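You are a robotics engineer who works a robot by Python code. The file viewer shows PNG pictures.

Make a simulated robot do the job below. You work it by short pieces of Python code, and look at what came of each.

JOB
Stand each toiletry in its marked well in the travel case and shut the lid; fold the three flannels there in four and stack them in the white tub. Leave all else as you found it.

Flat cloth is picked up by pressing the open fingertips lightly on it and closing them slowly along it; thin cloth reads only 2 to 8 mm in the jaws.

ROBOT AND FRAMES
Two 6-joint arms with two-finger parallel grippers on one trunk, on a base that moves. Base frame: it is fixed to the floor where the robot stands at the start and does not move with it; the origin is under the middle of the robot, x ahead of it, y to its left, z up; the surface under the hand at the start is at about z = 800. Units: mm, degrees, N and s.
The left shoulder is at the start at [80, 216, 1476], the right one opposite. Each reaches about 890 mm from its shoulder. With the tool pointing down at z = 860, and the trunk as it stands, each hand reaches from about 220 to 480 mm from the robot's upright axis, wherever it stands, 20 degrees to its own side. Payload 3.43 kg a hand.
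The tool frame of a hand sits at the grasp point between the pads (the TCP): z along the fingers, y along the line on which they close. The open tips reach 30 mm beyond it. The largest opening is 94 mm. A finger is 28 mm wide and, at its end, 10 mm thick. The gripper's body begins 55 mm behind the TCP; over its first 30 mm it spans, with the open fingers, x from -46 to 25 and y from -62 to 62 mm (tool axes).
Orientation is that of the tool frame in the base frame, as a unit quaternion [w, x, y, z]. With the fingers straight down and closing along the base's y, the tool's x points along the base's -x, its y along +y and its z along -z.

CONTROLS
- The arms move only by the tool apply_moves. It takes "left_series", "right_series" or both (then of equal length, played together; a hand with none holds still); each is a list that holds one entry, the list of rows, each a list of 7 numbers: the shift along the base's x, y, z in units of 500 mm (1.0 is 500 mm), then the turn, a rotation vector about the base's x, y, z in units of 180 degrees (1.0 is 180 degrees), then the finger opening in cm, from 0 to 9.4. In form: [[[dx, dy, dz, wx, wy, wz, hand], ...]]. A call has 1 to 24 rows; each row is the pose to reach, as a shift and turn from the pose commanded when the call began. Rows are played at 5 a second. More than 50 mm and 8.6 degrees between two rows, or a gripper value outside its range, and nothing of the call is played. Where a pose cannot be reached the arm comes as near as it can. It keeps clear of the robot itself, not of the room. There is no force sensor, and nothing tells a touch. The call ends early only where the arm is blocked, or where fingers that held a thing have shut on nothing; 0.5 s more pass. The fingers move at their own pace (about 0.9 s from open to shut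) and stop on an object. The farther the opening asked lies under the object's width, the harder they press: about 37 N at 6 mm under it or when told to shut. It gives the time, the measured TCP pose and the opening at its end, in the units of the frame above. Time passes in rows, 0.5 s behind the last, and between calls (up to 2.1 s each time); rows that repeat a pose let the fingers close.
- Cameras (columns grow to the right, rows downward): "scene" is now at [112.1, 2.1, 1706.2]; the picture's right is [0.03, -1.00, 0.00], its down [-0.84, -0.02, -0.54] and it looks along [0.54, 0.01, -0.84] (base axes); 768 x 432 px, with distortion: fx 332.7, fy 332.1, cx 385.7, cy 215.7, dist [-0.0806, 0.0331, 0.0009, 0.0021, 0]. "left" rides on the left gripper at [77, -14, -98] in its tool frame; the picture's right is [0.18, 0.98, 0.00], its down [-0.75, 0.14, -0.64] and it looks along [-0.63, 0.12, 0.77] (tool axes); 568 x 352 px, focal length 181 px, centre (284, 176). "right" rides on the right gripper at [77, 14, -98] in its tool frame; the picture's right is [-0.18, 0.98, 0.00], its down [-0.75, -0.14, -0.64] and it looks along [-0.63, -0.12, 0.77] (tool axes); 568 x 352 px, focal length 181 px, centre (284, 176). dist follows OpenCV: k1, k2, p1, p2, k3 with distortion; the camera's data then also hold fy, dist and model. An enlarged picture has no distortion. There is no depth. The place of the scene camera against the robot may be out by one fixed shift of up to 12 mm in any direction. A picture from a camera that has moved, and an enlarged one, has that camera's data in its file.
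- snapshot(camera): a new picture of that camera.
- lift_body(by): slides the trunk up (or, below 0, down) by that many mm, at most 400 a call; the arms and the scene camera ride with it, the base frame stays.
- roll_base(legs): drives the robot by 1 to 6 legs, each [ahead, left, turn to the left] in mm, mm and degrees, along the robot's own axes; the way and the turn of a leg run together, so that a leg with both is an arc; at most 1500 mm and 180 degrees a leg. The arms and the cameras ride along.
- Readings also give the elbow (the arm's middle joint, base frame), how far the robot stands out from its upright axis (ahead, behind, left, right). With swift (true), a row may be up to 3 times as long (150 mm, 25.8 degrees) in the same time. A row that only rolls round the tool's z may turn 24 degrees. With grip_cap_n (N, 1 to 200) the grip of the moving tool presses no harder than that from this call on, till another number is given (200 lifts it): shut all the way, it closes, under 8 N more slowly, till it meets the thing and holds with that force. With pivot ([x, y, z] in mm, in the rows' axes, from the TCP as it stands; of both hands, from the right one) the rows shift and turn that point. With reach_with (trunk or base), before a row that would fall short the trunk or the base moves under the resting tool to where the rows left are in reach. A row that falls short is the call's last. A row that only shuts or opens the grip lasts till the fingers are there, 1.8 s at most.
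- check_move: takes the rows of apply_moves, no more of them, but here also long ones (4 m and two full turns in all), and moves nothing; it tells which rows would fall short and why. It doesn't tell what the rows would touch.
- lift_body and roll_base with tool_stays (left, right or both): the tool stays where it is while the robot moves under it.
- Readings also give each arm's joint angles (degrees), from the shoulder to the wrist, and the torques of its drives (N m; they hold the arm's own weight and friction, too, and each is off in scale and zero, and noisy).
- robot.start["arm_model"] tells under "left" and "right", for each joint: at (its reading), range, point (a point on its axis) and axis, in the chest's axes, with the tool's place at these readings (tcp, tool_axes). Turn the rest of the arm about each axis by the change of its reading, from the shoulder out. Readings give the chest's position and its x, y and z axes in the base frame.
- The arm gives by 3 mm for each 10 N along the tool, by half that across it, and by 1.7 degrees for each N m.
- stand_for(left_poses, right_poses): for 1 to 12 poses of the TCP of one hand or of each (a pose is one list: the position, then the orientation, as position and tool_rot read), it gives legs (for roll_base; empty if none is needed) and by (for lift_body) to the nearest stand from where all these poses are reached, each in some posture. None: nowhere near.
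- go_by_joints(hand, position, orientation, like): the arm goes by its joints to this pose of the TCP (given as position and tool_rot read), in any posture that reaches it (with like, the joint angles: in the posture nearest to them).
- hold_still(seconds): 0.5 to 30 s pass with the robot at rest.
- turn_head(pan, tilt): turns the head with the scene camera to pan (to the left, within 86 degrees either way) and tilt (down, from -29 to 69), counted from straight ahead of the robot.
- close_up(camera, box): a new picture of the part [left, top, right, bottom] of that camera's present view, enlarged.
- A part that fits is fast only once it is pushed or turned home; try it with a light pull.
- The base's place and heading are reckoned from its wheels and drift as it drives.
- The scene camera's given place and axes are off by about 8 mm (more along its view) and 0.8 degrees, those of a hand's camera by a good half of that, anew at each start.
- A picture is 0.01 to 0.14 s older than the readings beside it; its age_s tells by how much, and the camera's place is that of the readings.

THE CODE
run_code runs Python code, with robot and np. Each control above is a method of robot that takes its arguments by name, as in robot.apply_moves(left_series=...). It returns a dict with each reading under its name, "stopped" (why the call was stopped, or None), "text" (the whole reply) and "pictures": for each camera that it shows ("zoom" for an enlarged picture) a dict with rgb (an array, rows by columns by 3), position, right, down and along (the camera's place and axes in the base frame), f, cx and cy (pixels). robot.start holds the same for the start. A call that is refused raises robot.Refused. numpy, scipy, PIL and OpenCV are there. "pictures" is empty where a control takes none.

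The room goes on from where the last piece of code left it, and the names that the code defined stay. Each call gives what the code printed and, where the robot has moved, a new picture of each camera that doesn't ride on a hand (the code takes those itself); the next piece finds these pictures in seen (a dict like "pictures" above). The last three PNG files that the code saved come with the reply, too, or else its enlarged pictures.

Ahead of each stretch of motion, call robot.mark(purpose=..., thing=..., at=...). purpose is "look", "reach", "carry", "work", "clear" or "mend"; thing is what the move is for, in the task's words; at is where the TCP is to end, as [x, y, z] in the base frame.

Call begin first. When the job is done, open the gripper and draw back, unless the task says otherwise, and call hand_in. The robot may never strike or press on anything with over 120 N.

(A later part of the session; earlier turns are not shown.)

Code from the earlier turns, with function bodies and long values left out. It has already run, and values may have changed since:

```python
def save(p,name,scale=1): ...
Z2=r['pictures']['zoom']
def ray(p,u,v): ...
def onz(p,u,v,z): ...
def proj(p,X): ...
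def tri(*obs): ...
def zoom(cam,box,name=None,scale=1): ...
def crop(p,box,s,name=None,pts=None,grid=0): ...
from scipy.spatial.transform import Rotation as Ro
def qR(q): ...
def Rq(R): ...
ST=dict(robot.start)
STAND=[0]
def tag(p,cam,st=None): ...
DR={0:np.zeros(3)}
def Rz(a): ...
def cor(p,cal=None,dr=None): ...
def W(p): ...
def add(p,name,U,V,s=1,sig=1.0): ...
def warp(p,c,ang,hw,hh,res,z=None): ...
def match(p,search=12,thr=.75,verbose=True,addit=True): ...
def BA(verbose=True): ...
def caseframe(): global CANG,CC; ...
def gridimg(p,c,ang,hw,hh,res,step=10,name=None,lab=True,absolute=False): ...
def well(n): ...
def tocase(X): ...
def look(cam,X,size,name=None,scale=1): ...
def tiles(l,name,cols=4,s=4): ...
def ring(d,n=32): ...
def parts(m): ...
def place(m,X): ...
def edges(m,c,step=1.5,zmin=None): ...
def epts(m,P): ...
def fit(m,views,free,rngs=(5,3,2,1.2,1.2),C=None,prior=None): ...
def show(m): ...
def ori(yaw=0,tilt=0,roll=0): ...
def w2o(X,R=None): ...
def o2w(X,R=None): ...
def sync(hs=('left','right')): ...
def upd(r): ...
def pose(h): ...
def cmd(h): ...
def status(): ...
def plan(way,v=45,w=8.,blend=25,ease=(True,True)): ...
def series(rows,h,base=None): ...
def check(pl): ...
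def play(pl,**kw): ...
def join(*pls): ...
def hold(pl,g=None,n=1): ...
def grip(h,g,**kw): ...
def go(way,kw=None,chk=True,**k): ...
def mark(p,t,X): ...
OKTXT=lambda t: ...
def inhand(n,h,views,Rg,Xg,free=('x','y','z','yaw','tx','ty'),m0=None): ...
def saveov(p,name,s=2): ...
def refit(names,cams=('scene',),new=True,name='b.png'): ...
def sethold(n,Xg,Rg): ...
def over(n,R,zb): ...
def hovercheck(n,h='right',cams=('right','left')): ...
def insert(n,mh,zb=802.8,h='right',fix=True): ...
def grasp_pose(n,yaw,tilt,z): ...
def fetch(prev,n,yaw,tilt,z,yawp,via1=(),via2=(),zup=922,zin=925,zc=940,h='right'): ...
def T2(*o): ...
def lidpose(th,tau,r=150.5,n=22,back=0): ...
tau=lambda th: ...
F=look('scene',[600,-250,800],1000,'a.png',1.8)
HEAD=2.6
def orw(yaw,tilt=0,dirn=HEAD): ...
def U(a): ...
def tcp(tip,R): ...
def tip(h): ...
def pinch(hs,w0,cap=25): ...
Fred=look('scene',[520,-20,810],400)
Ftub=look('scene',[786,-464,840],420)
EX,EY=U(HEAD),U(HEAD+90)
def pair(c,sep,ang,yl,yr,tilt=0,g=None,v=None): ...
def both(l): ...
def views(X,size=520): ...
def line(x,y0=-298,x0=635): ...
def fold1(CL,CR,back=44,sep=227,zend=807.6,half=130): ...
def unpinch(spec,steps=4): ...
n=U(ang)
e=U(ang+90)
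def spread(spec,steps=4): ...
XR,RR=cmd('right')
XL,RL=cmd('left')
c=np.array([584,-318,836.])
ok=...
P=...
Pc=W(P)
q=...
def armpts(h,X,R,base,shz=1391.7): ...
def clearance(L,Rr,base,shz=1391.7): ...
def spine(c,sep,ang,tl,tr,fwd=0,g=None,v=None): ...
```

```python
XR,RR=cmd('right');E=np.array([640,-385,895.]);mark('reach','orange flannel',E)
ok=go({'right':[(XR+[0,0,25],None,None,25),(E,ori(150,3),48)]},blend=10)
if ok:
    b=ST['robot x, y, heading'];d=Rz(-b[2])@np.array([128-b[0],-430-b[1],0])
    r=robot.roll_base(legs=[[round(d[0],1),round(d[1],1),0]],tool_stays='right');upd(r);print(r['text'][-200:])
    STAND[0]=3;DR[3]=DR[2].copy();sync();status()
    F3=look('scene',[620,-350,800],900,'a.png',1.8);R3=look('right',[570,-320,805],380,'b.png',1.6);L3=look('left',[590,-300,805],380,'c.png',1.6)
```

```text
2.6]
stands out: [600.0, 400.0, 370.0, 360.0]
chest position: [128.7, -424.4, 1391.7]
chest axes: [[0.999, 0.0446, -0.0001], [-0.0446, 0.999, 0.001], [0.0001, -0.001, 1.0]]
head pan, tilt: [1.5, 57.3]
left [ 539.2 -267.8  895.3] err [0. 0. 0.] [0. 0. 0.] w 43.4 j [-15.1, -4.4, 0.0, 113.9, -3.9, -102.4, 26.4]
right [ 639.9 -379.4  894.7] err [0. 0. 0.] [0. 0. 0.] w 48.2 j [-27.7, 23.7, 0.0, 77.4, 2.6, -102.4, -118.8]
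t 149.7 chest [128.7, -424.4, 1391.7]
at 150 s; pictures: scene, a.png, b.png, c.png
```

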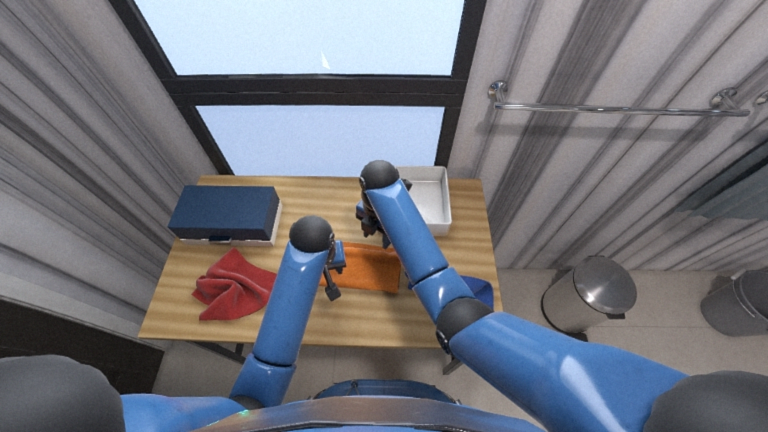

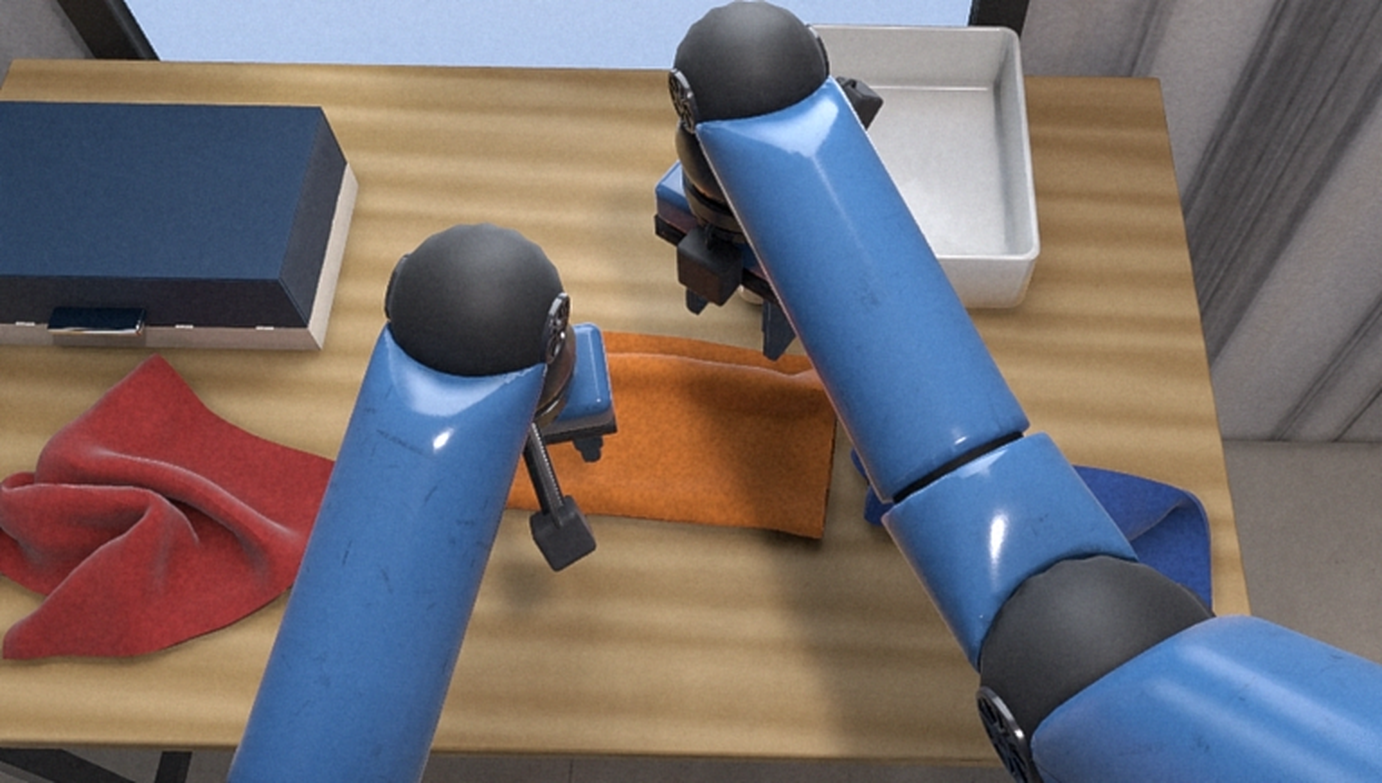

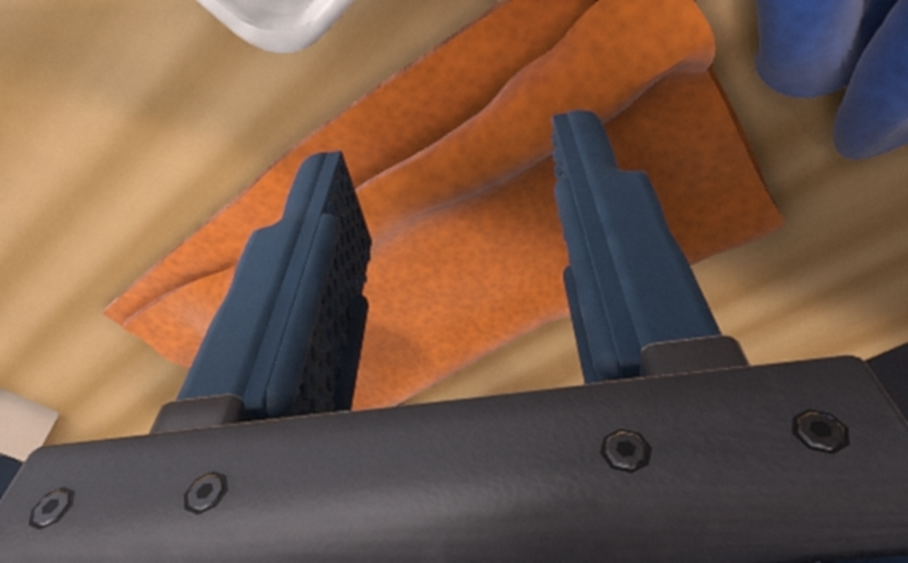

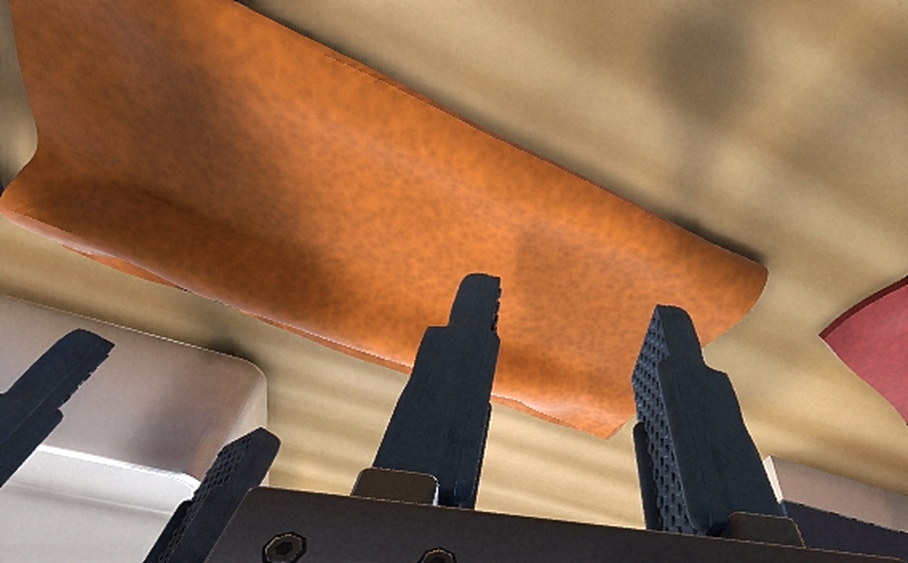

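```python
add(F3,'t_cfr',322,349,1.8);add(F3,'c_fr',307,329,1.8);add(L3,'redc',820,335,1.6)
add(F3,'t_tbr',1160,78,1.8,1.5);add(F,'t_tbr',1201,93,1.8,1.5);add(F3,'t_tbl',13,60,1.8,1.5);add(F,'t_tbl',181,77,1.8,1.5)
add(F3,'redtip',158,355,1.8,1.5);add(Fred,'redtip',371,51,1,2.5)
BA()
for k,(p,u,v,s,z) in dict(foldR=(F3,822,539,1.8,802),foldM=(F3,660,518,1.8,802),farM=(F3,660,337,1.8,803.6),topM=(F3,660,354,1.8,811),farL=(R3,104,313,1.6,803.6),foldRr=(R3,783,226,1.6,806),foldL=(L3,766,268,1.6,806),edgeR=(F3,835,420,1.8,806)).items(): print(k,onz(W(p),u/s,v/s,z).round(1))
for nm,o in dict(BR=[(F3,1017,30,1.8),(Ftub,546,54,1),(Z2,552,63,1)],FR=[(F3,1038,258,1.8),(Ftub,610,343,1),(Z2,591,165,1)]).items(): print(nm,T2(*o))
gridimg(W(Ftub),[786,-464,871],0,130,125,.3,20,'a.png',absolute=True);gridimg(W(Ftub),[786,-464,802],0,130,125,.3,20,'b.png',absolute=True)
```

```text
rms 0.4 []
{'scene': [0.6, 4.2, 4.78, -0.52, 0.65, 0.16], 'left': [-0.26, -4.78, -0.91, 0.33, 0.04, -0.16], 'right': [0.29, -1.19, 2.47, 0.41, 0.06, -0.33]} {'zc': 828.0, 'zt': 798.8, 'tw': 13.6, 'tz': 29.7, 'ty': 0.2} {0: [0.0, 0.0, 0.0], 1: [0.44, -0.47, -0.0], 2: [0.36, -2.3, 0.19], 3: [0.52, -1.87, 0.18]}
foldR [ 520.8 -436.6  802. ]
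foldM [ 527.6 -333.5  802. ]
farM [ 654.8 -319.5  803.6]
topM [ 638.3 -321.8  811. ]
farL [ 656.7 -188.8  803.6]
foldRr [ 513.  -434.8  806. ]
foldL [ 526.  -190.2  806. ]
edgeR [ 600.5 -441.3  806. ]
BR (array([ 885.38472416, -558.91183517,  872.85466516]), [0.7, 1.2, 1.9])
FR (array([ 697.49958337, -567.50591136,  868.6834954 ]), [1.2, 0.7, 0.7])
at 150 s; pictures: a.png, b.png
```

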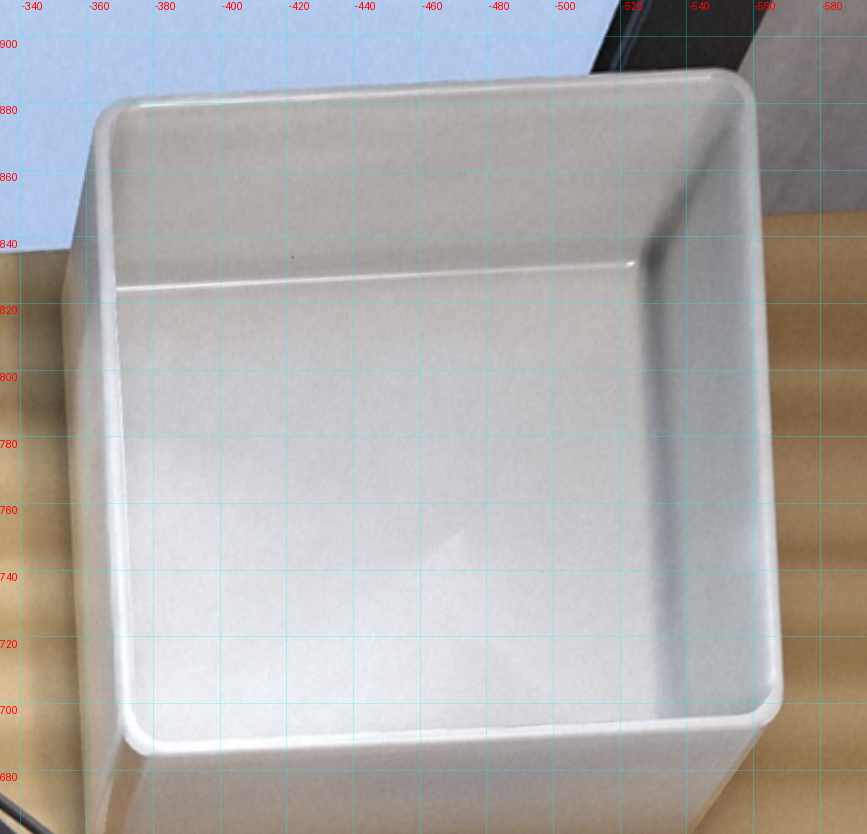

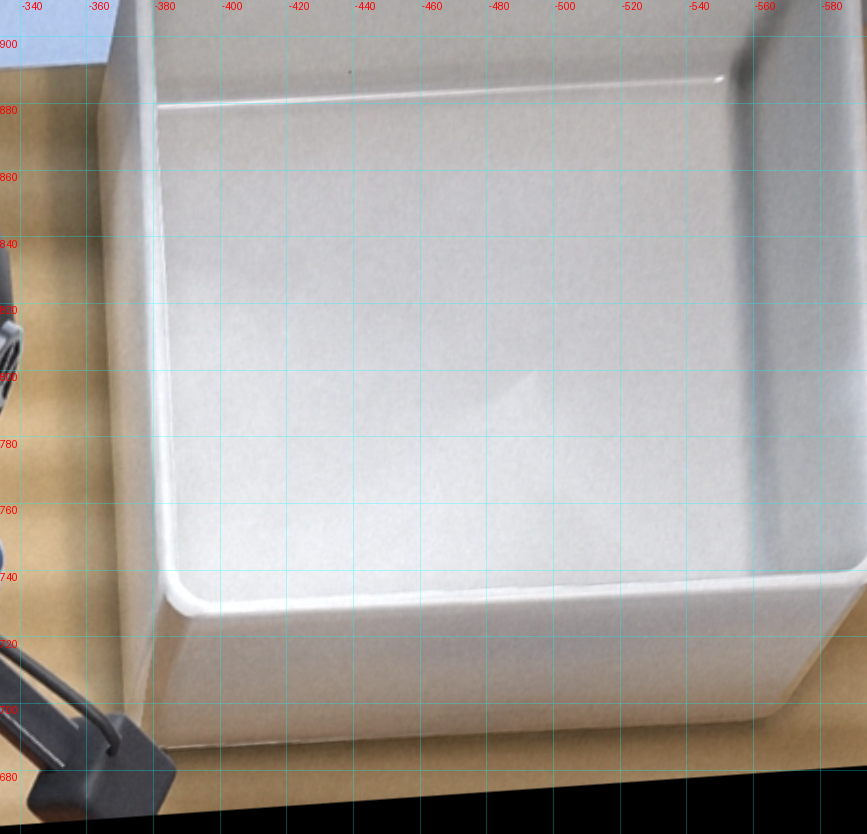

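```python
BS=np.array(ST['robot x, y, heading'])
def spine2(c,sep,ang,tl,tr,zc,g=None,v=None,up=0,fwd=0):
    """as spine, with each hand's lowest fingertip corner at the height zc"""
    L,Rr=spine(np.r_[c[:2],zc+up],sep,ang,tl,tr,fwd,g,v)
    return (L[0]+[0,0,13*np.sin(np.radians(tl))],)+L[1:],(Rr[0]+[0,0,13*np.sin(np.radians(tr))],)+Rr[1:]
c2=np.array([586.5,-315]);a2=-3;TL,TR=24,8
way=[spine2(c2,100,a2,TL,TR,806,48,None,45),spine2(c2,79,a2,TL,TR,806,48,20,10),spine2(c2,78,a2,TL,TR,805.8,48,6)]
print([clearance(*w_,BS) for w_ in way])
pl=plan(both(way),blend=8);t=check(pl);print(len(pl['left']),t)
def pinch(hs,w0,cap=25,step=8):
    ws=list(np.arange(w0-step,11,-step))+[4.]
    pl={h:[(cmd(h)[0]+[0,0,-.1*(k+1)],cmd(h)[1],float(w)) for k,w in enumerate(ws)] for h in hs}
    return play(hold(pl,0),grip_cap_n=cap)
if OKTXT(t):
    mark('reach','orange flannel',way[-1][1][0]);play(pl);status()
    look('left',[586,-315,810],220,'b.png',1.6);look('right',[586,-315,810],220,'c.png',1.6)
```

```text
[{'gap': 30, 'D': (415, 629), 'j5': (81, 99)}, {'gap': 21, 'D': (449, 639), 'j5': (75, 93)}, {'gap': 22, 'D': (457, 644), 'j5': (73, 91)}]
9 every row is in reach
left [ 535.5 -311.3  839.3] err [0.1 1.  0.8] [-0.1 -0.   0.2] w 48.3 j [-24.5, -13.1, 0.0, 109.1, -7.9, -73.3, 19.8]
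right [ 629.8 -316.3  838.6] err [0.2 0.9 1.3] [-0.   0.1 -0.3] w 48.2 j [-33.2, 33.5, 0.0, 50.8, 5.2, -90.6, -141.1]
t 151.9 chest [128.2, -422.9, 1391.8]
at 152 s; pictures: scene, b.png, c.png
```

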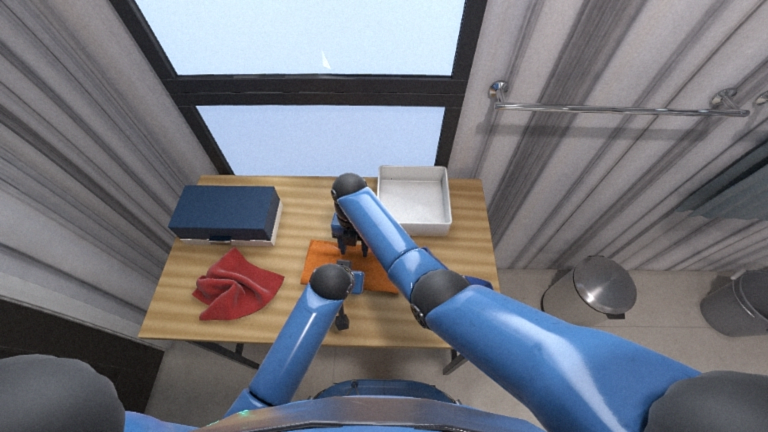

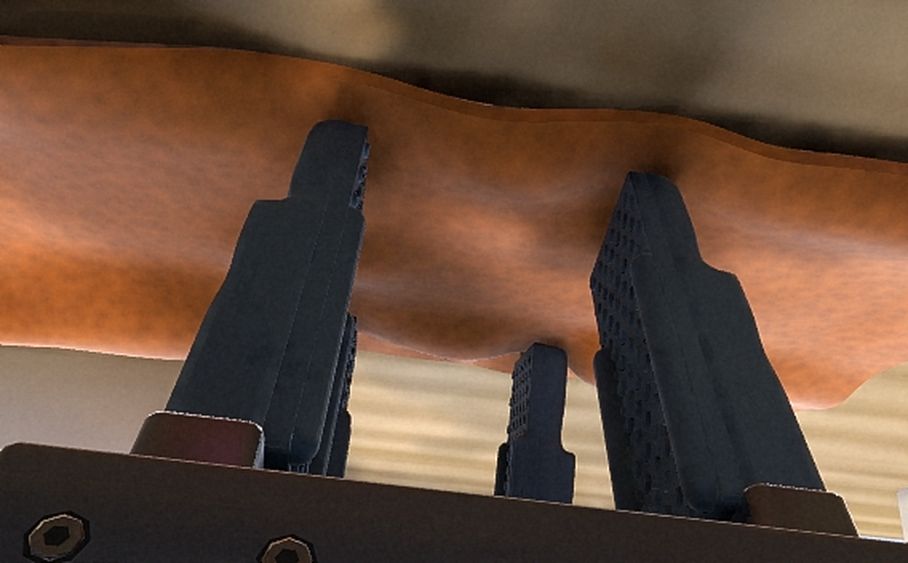

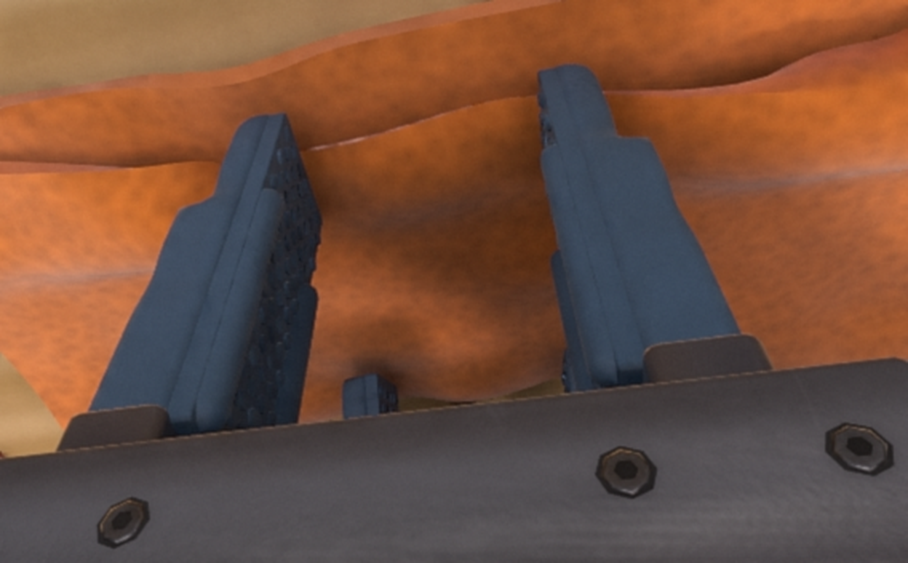

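```python
def pinch(hs,w0,cap=25,step=8,down=0):
    ws=([w0] if down else [])+list(np.arange(w0-step,11,-step))+[4.]
    pl={h:[(cmd(h)[0]+[0,0,-down-.08*(k+1)],cmd(h)[1],float(w)) for k,w in enumerate(ws)] for h in hs}
    return play(hold(pl,0),grip_cap_n=cap)
pinch(['left','right'],48,down=.8);status()
look('left',[586,-315,810],260,'b.png',1.6);look('right',[600,-315,810],260,'c.png',1.6);look('scene',[586,-315,810],340,'a.png',1.5)
```

```text
left [ 535.7 -311.8  839. ] err [0.3 0.5 1.8] [-0.3 -0.1 -0. ] w 8.6 j [-24.4, -13.2, 0.0, 109.0, -7.6, -72.9, 19.4]
right [ 629.4 -315.7  838.2] err [-0.2  1.5  2.2] [0.1 0.  0.1] w 9.4 j [-33.2, 33.4, 0.0, 50.8, 5.1, -90.4, -141.3]
t 156.5 chest [127.7, -423.1, 1391.7]
at 157 s; pictures: scene, b.png, c.png, a.png
```

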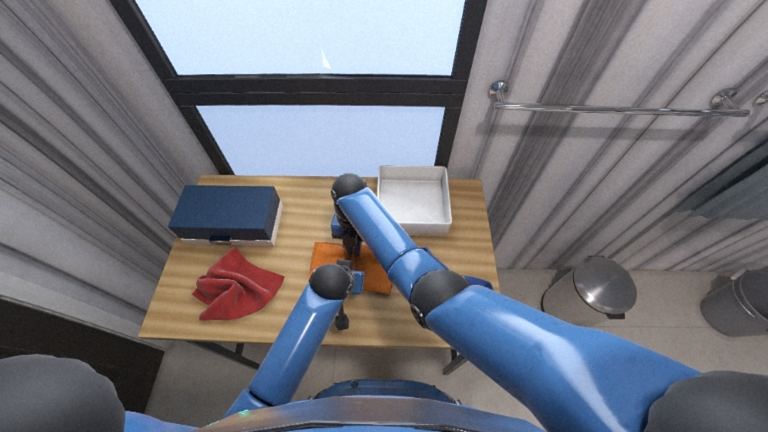

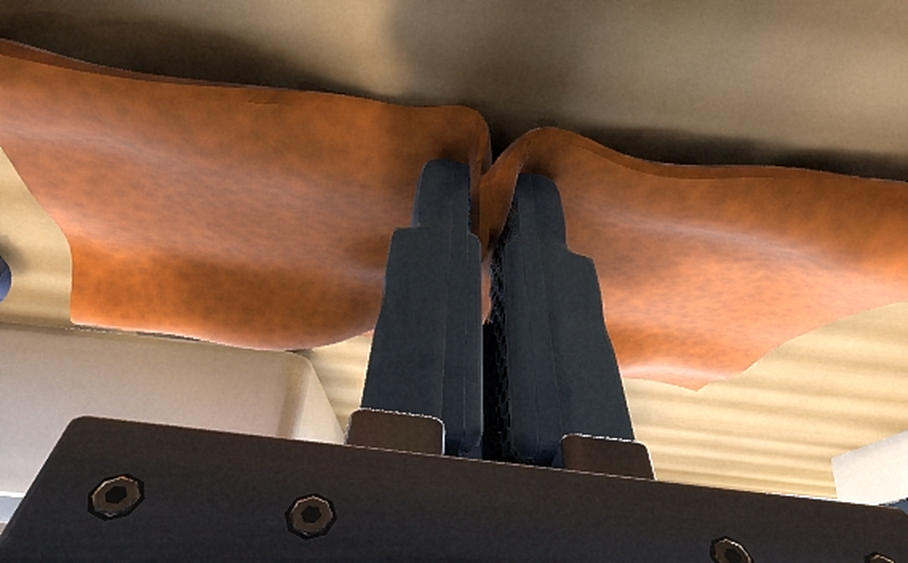

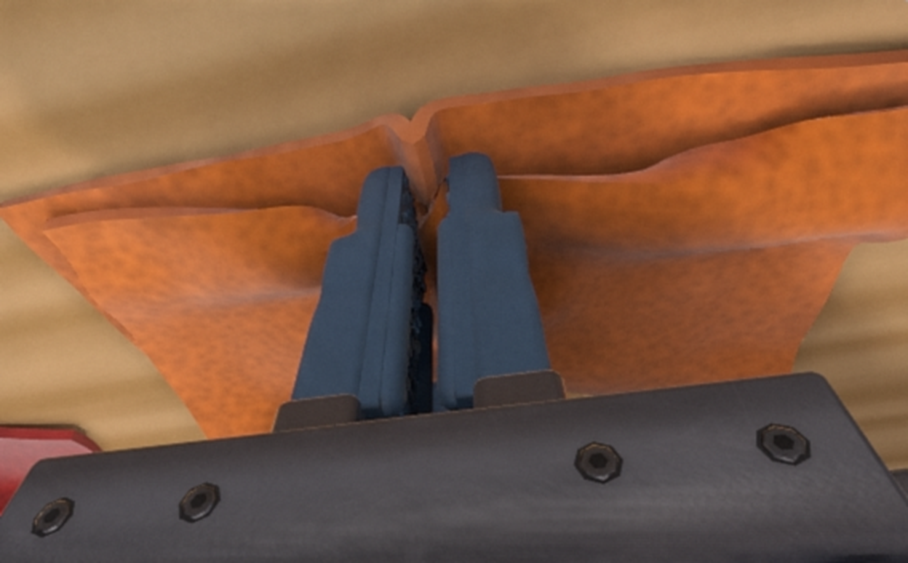

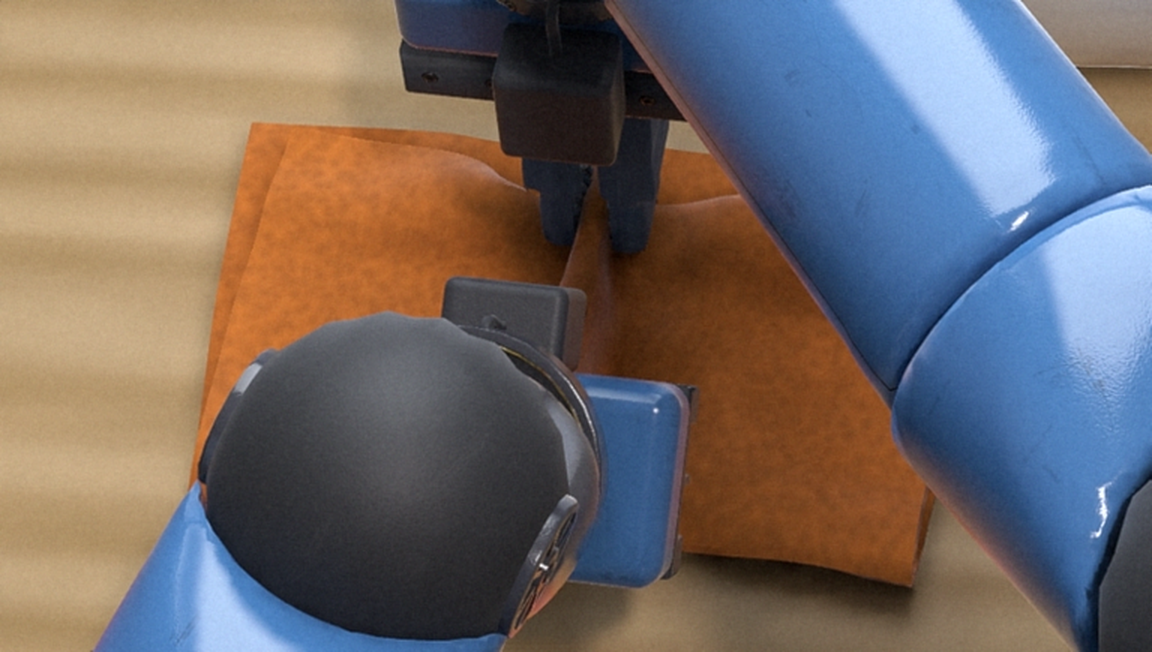

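```python
TUB=np.array([787.5,-465,802.5]);AT=HEAD-90
def tubp(s,z,side=4): return np.r_[(TUB+s*EX+side*EY)[:2],z]
way=[spine2(c2,78,a2,TL,TR,806,None,25,55),spine2(c2+[5,-5],79,a2-8,TL,TR-1,806,None,30,112),
     spine([640,-360,985],79,-50,21,8,14),spine(tubp(-30,1000),79,-78,18,10,20),spine(tubp(66,990),79,AT,17,11,20),spine(tubp(68,935),79,AT,17,11,20,None,25)]
print([clearance(*w_,BS) for w_ in way])
pl=plan(both(way),v=38);t=check(pl);print(len(pl['left']),t)
if OKTXT(t):
    mark('carry','orange flannel',spine(tubp(-35,820),79,AT,17,11,15)[1][0]);play(pl);status()
    P3=views(tubp(40,880),420)
```

```text
[{'gap': 19, 'D': (415, 616), 'j5': (83, 102)}, {'gap': 38, 'D': (375, 583), 'j5': (93, 111)}, {'gap': 35, 'D': (387, 496), 'j5': (103, 111)}, {'gap': 32, 'D': (522, 514), 'j5': (94, 102)}, {'gap': 32, 'D': (622, 596), 'j5': (81, 89)}, {'gap': 32, 'D': (643, 617), 'j5': (72, 80)}]
20 every row is in reach
left [ 843.5 -409.4  961.9] err [ 0.2  0.8 -0.1] [0.1 0.  0. ] w 7.7 j [-17.1, 42.9, 0.0, 52.9, 10.9, -72.2, -77.1]
right [ 847.3 -502.4  962.5] err [ 0.   1.1 -0.2] [-0.2 -0.1 -0. ] w 8.3 j [-6.6, 37.4, 0.0, 63.9, 8.5, -80.2, -85.1]
t 161.4 chest [128.9, -422.8, 1391.7]
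at 162 s; pictures: scene, a.png, b.png, c.png
```

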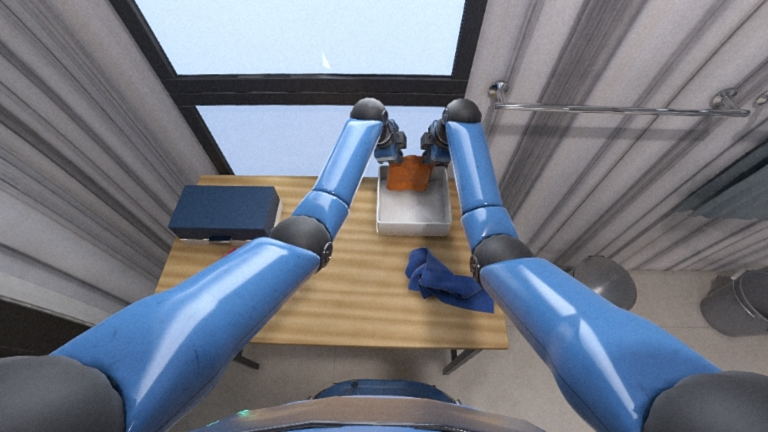

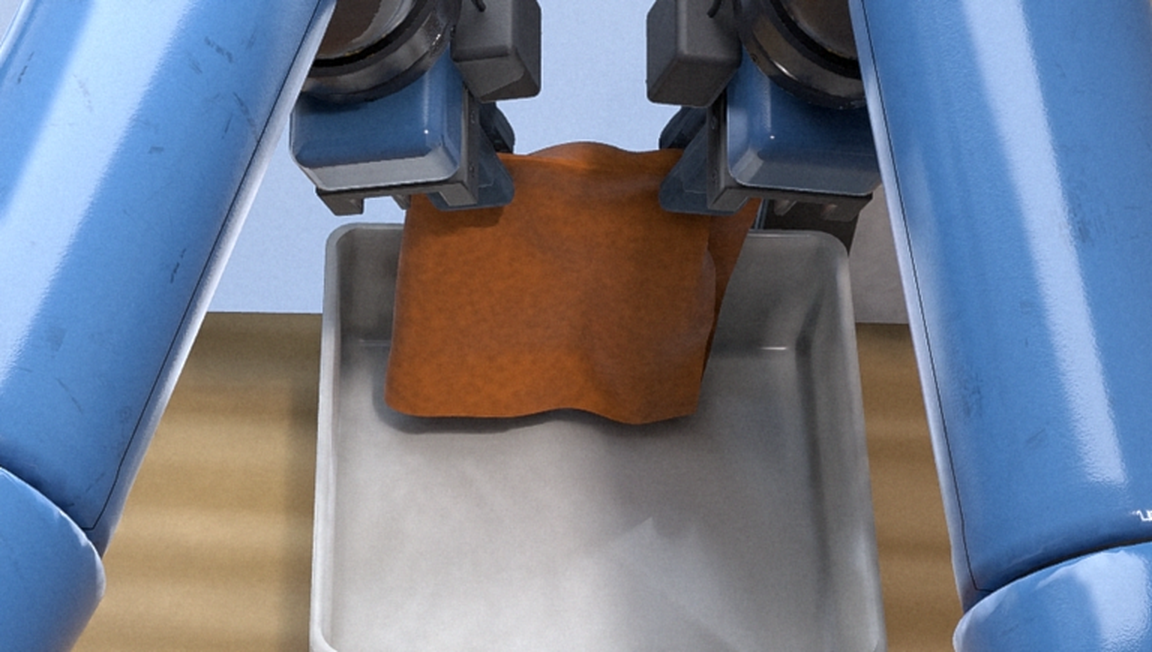

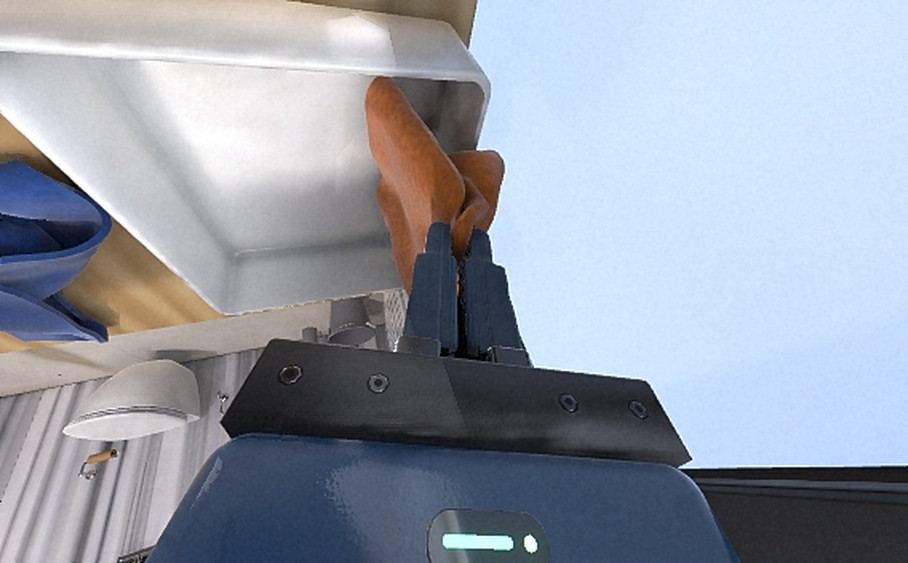

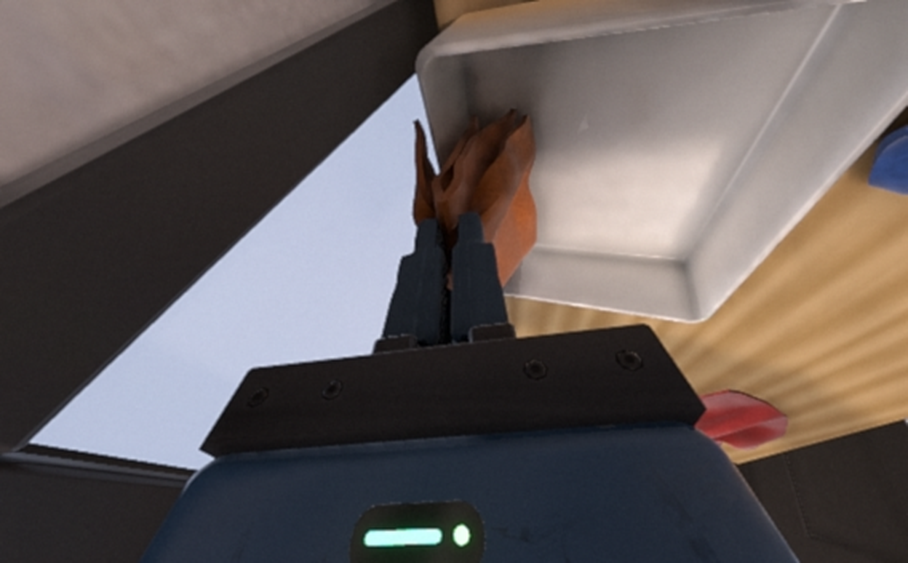

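```python
Zr=look('right',tubp(80,890),200,'b.png',2);Zl_=look('left',tubp(80,890),200,'c.png',2)
print(tip('left'),tip('right'))
```

```text
[ 853.66933045 -417.60302015  934.91483294] [ 857.09639703 -496.37647308  934.81400525]
at 162 s; pictures: b.png, c.png
```

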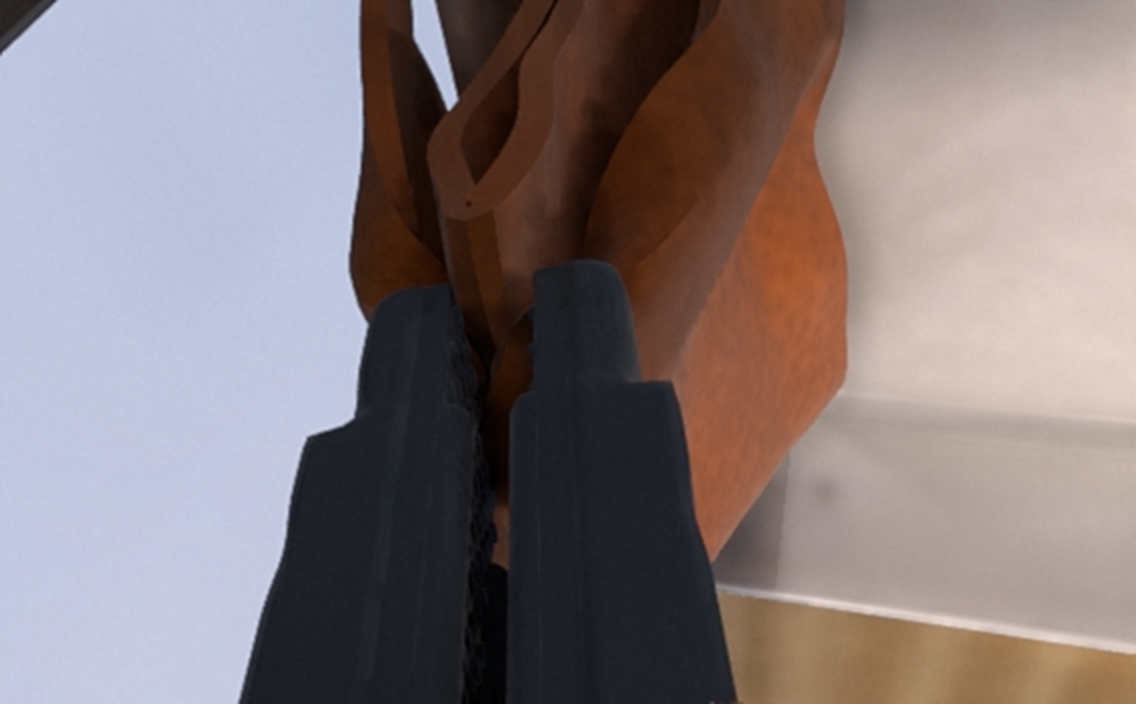

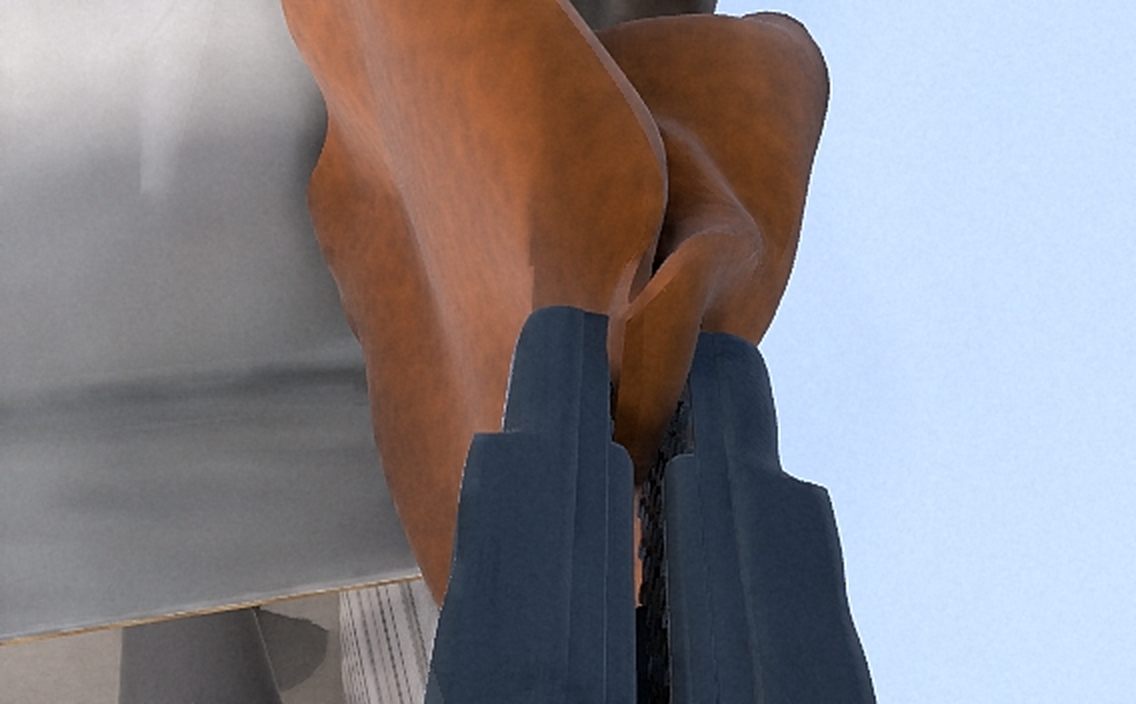

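```python
way=[spine(tubp(52,992),80,AT,17,11,17,None,25),spine(tubp(40,985),80,AT,17,11,15,None,20),spine(tubp(46,925),80,AT,17,11,14,None,20)]
mark('mend','orange flannel',way[-1][1][0])
go(both(way),blend=6);status();P3=views(tubp(40,880),420)
```

```text
left [ 824.2 -409.6  952.2] err [ 0.1  0.9 -0.6] [-0.1 -0.4 -0.2] w 7.7 j [-17.0, 42.7, 0.0, 52.5, 12.6, -76.9, -76.3]
right [ 827.7 -503.8  954.1] err [-0.6  1.1  0.5] [-0.1 -0.  -0. ] w 8.3 j [-6.5, 37.4, 0.0, 63.4, 9.3, -85.6, -84.2]
t 163.7 chest [128.8, -422.9, 1391.7]
at 165 s; pictures: scene, a.png, b.png, c.png
```

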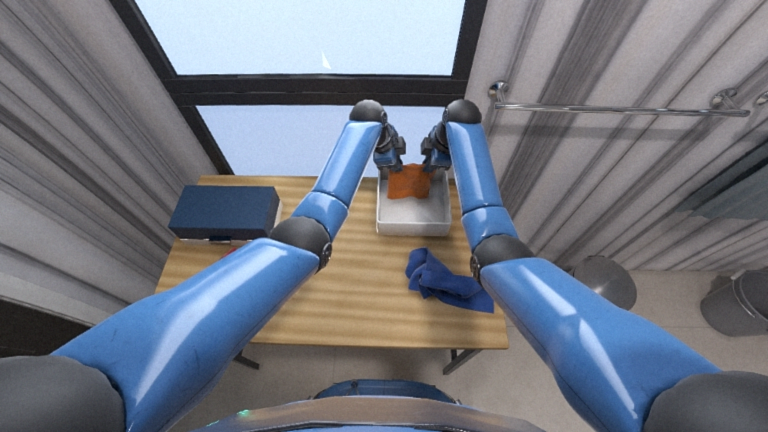

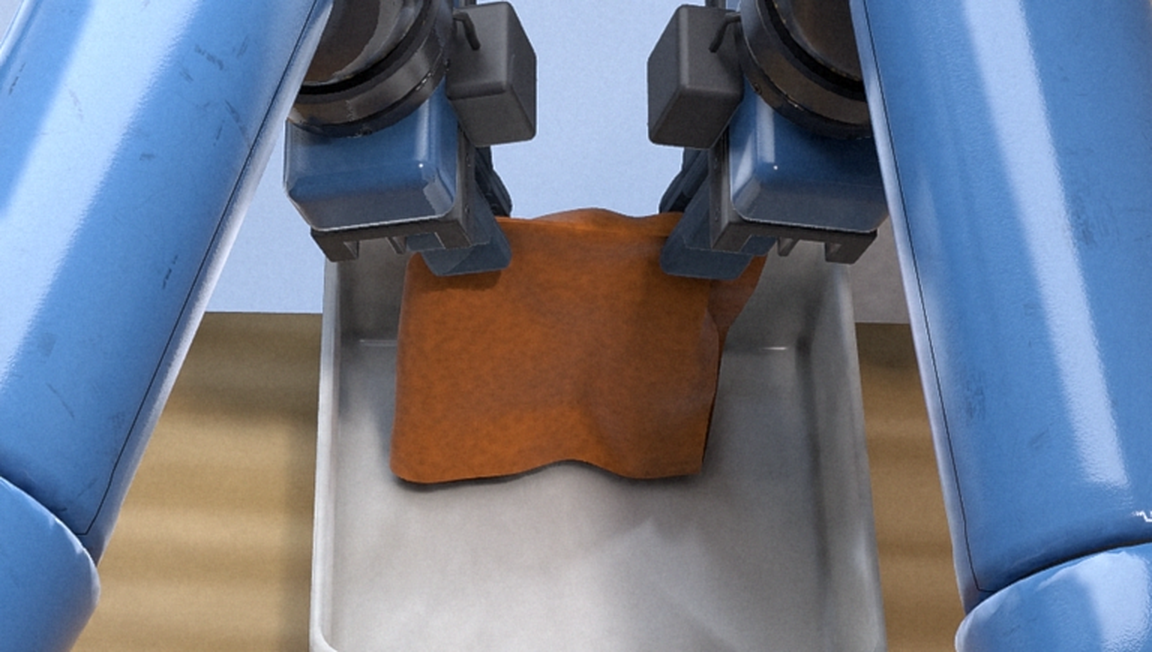

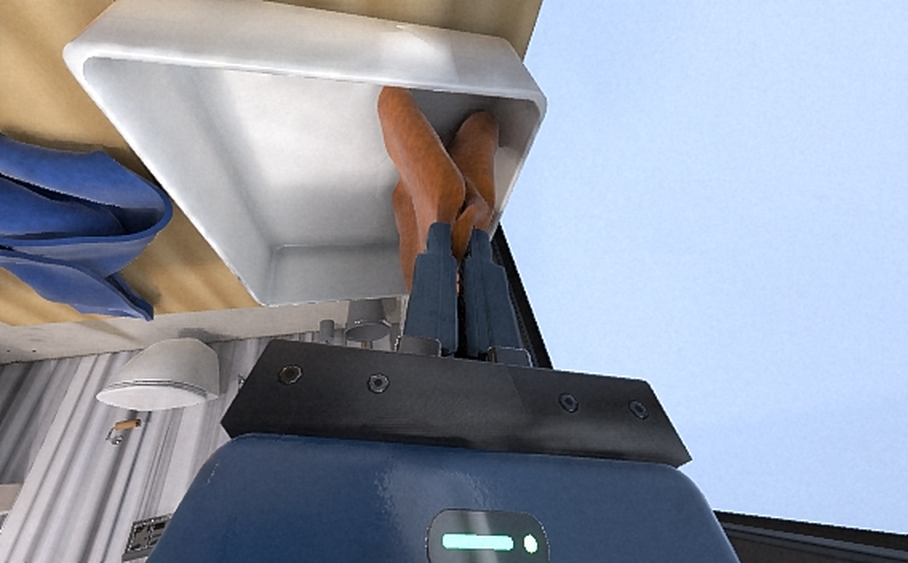

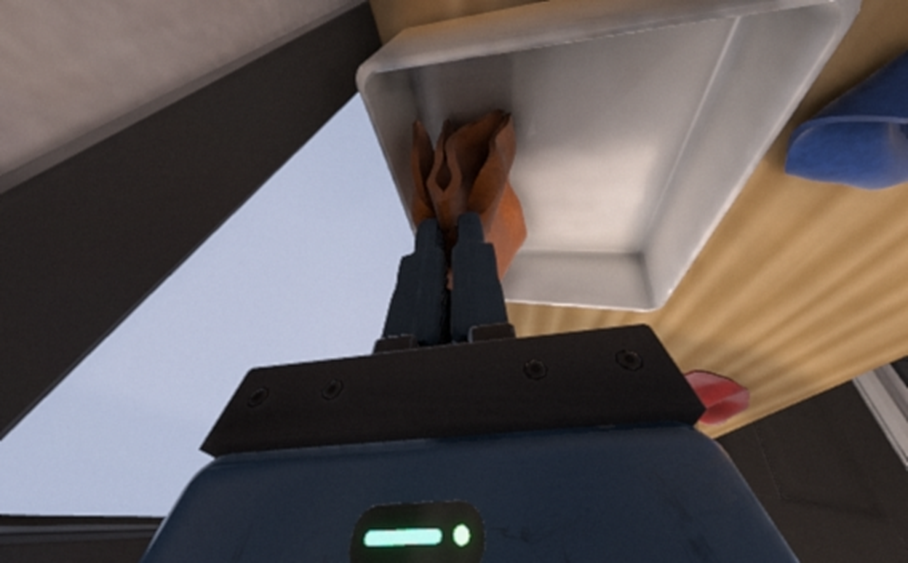

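```python
def totub(X): d=np.array(X)-TUB;return np.array([d@EX,d@EY,X[2]]).round(1)
for o in([(P3[0],398,476,1.5),(P3[1],392,90,1.6)],[(P3[0],702,473,1.5),(P3[2],508,113,1.6)]):
    X,e_=T2(*o);print(totub(X),e_)
print(totub(onz(W(P3[1]),485/1.6,112/1.6,822)),totub(onz(W(P3[2]),418/1.6,122/1.6,822)),totub(onz(W(P3[0]),400/1.5,478/1.5,812)),totub(onz(W(P3[0]),702/1.5,473/1.5,812)))
```

```text
[ 22.1  68.2 813.6] [2.1, 2.1]
[ 29.3 -47.7 809.1] [1.5, 1.5]
[ 84.5  61.9 822. ] [ 92.3 -51.6 822. ] [ 20.6  69.  812. ] [ 25.9 -48.2 812. ]
at 165 s; pictures: none, as the robot has not moved
```

```python
def tp(s,z,fwd,v=20,side=-3,sep=80,tl=17,tr=11,g=None): return spine(tubp(s,z,side),sep,AT,tl,tr,fwd,g,v)
way=[tp(74,926,22),tp(72,911,22,10),tp(48,911,22),tp(18,909,22),tp(-12,895,20),tp(-35,871,17),tp(-47,845,13),tp(-51,826,11,12)]
mark('carry','orange flannel',way[-1][1][0])
go(both(way),blend=6);status();P3=views(tubp(0,830),360)
```

```text
left [ 728.9 -421.2  854.6] err [-0.1  0.6  0.4] [ 0.  -0.2  0.1] w 7.4 j [-20.6, 26.9, 0.0, 62.9, 12.6, -73.7, -73.0]
right [ 733.1 -515.8  855.7] err [-0.   0.4  0.8] [ 0.4 -0.3 -0. ] w 8.2 j [-6.6, 20.8, 0.0, 73.4, 10.0, -81.8, -84.6]
t 167.8 chest [128.4, -422.8, 1391.8]
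at 168 s; pictures: scene, a.png, b.png, c.png
```

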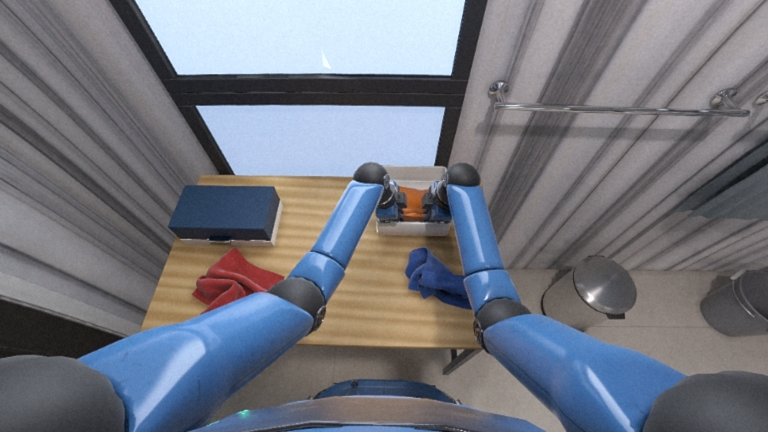

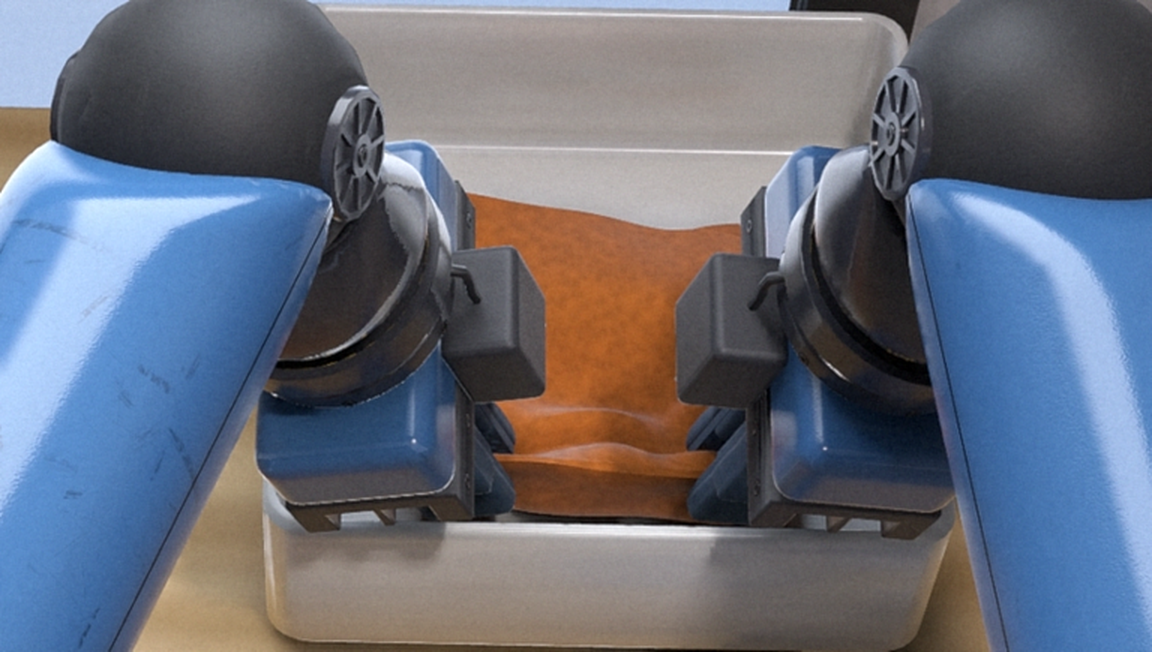

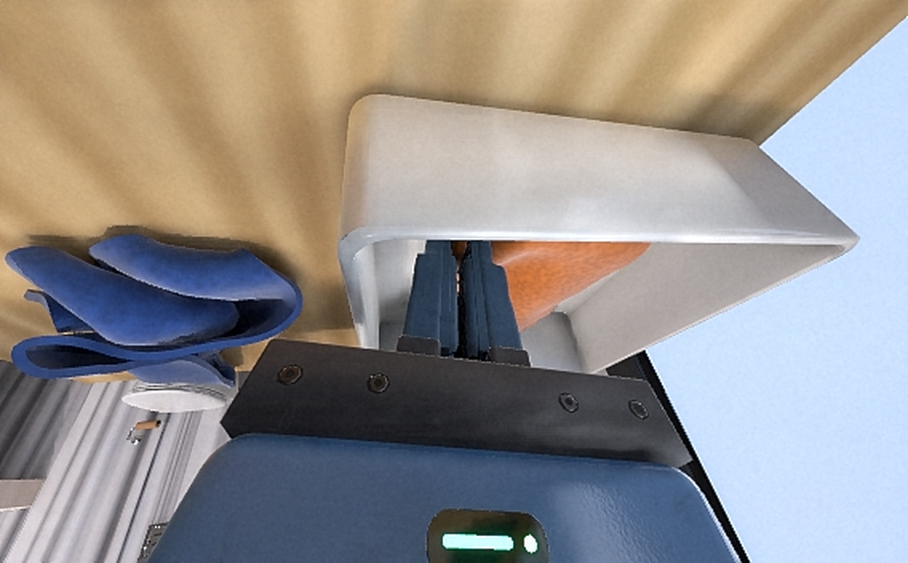

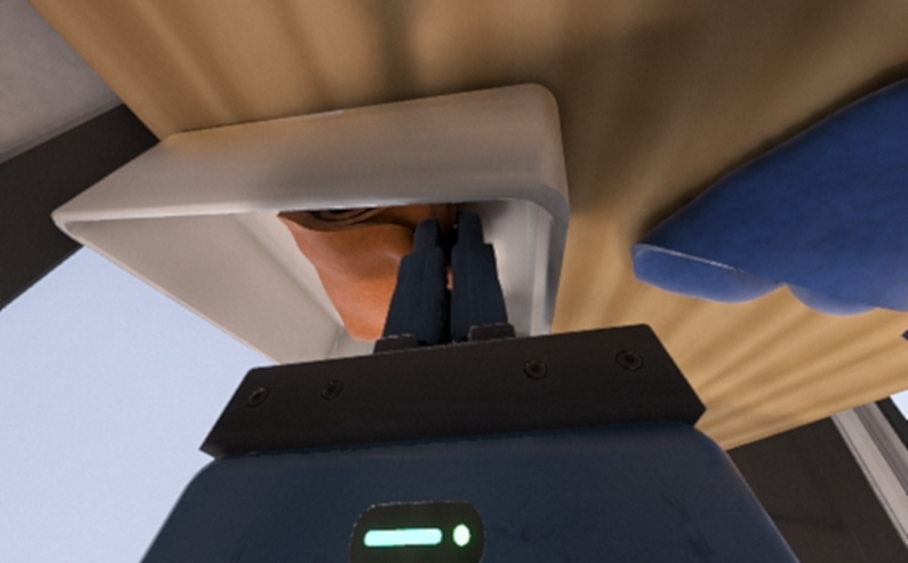

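```python
mark('clear','orange flannel',tp(-60,925,8)[1][0])
grip(['left','right'],22)
go(both([tp(-56,838,8,10),tp(-60,856,6,15),tp(-58,900,6,25),tp(-70,925,8,30,sep=150)]),blend=6);status();P3=views(tubp(0,820),330)
```

```text
left [ 710.  -386.2  953.3] err [ 0.1  1.5 -0.1] [-0.2  0.4  0.1] w 22.4 j [-16.9, 24.7, 0.0, 84.6, 14.3, -96.7, -71.0]
right [ 717.6 -551.6  954.3] err [0.3 0.3 0.1] [ 0.2  0.1 -0.1] w 22.2 j [-2.6, 21.3, 0.0, 91.0, 11.1, -103.6, -84.6]
t 170.9 chest [129.2, -422.9, 1391.7]
at 171 s; pictures: scene, a.png, b.png, c.png
```

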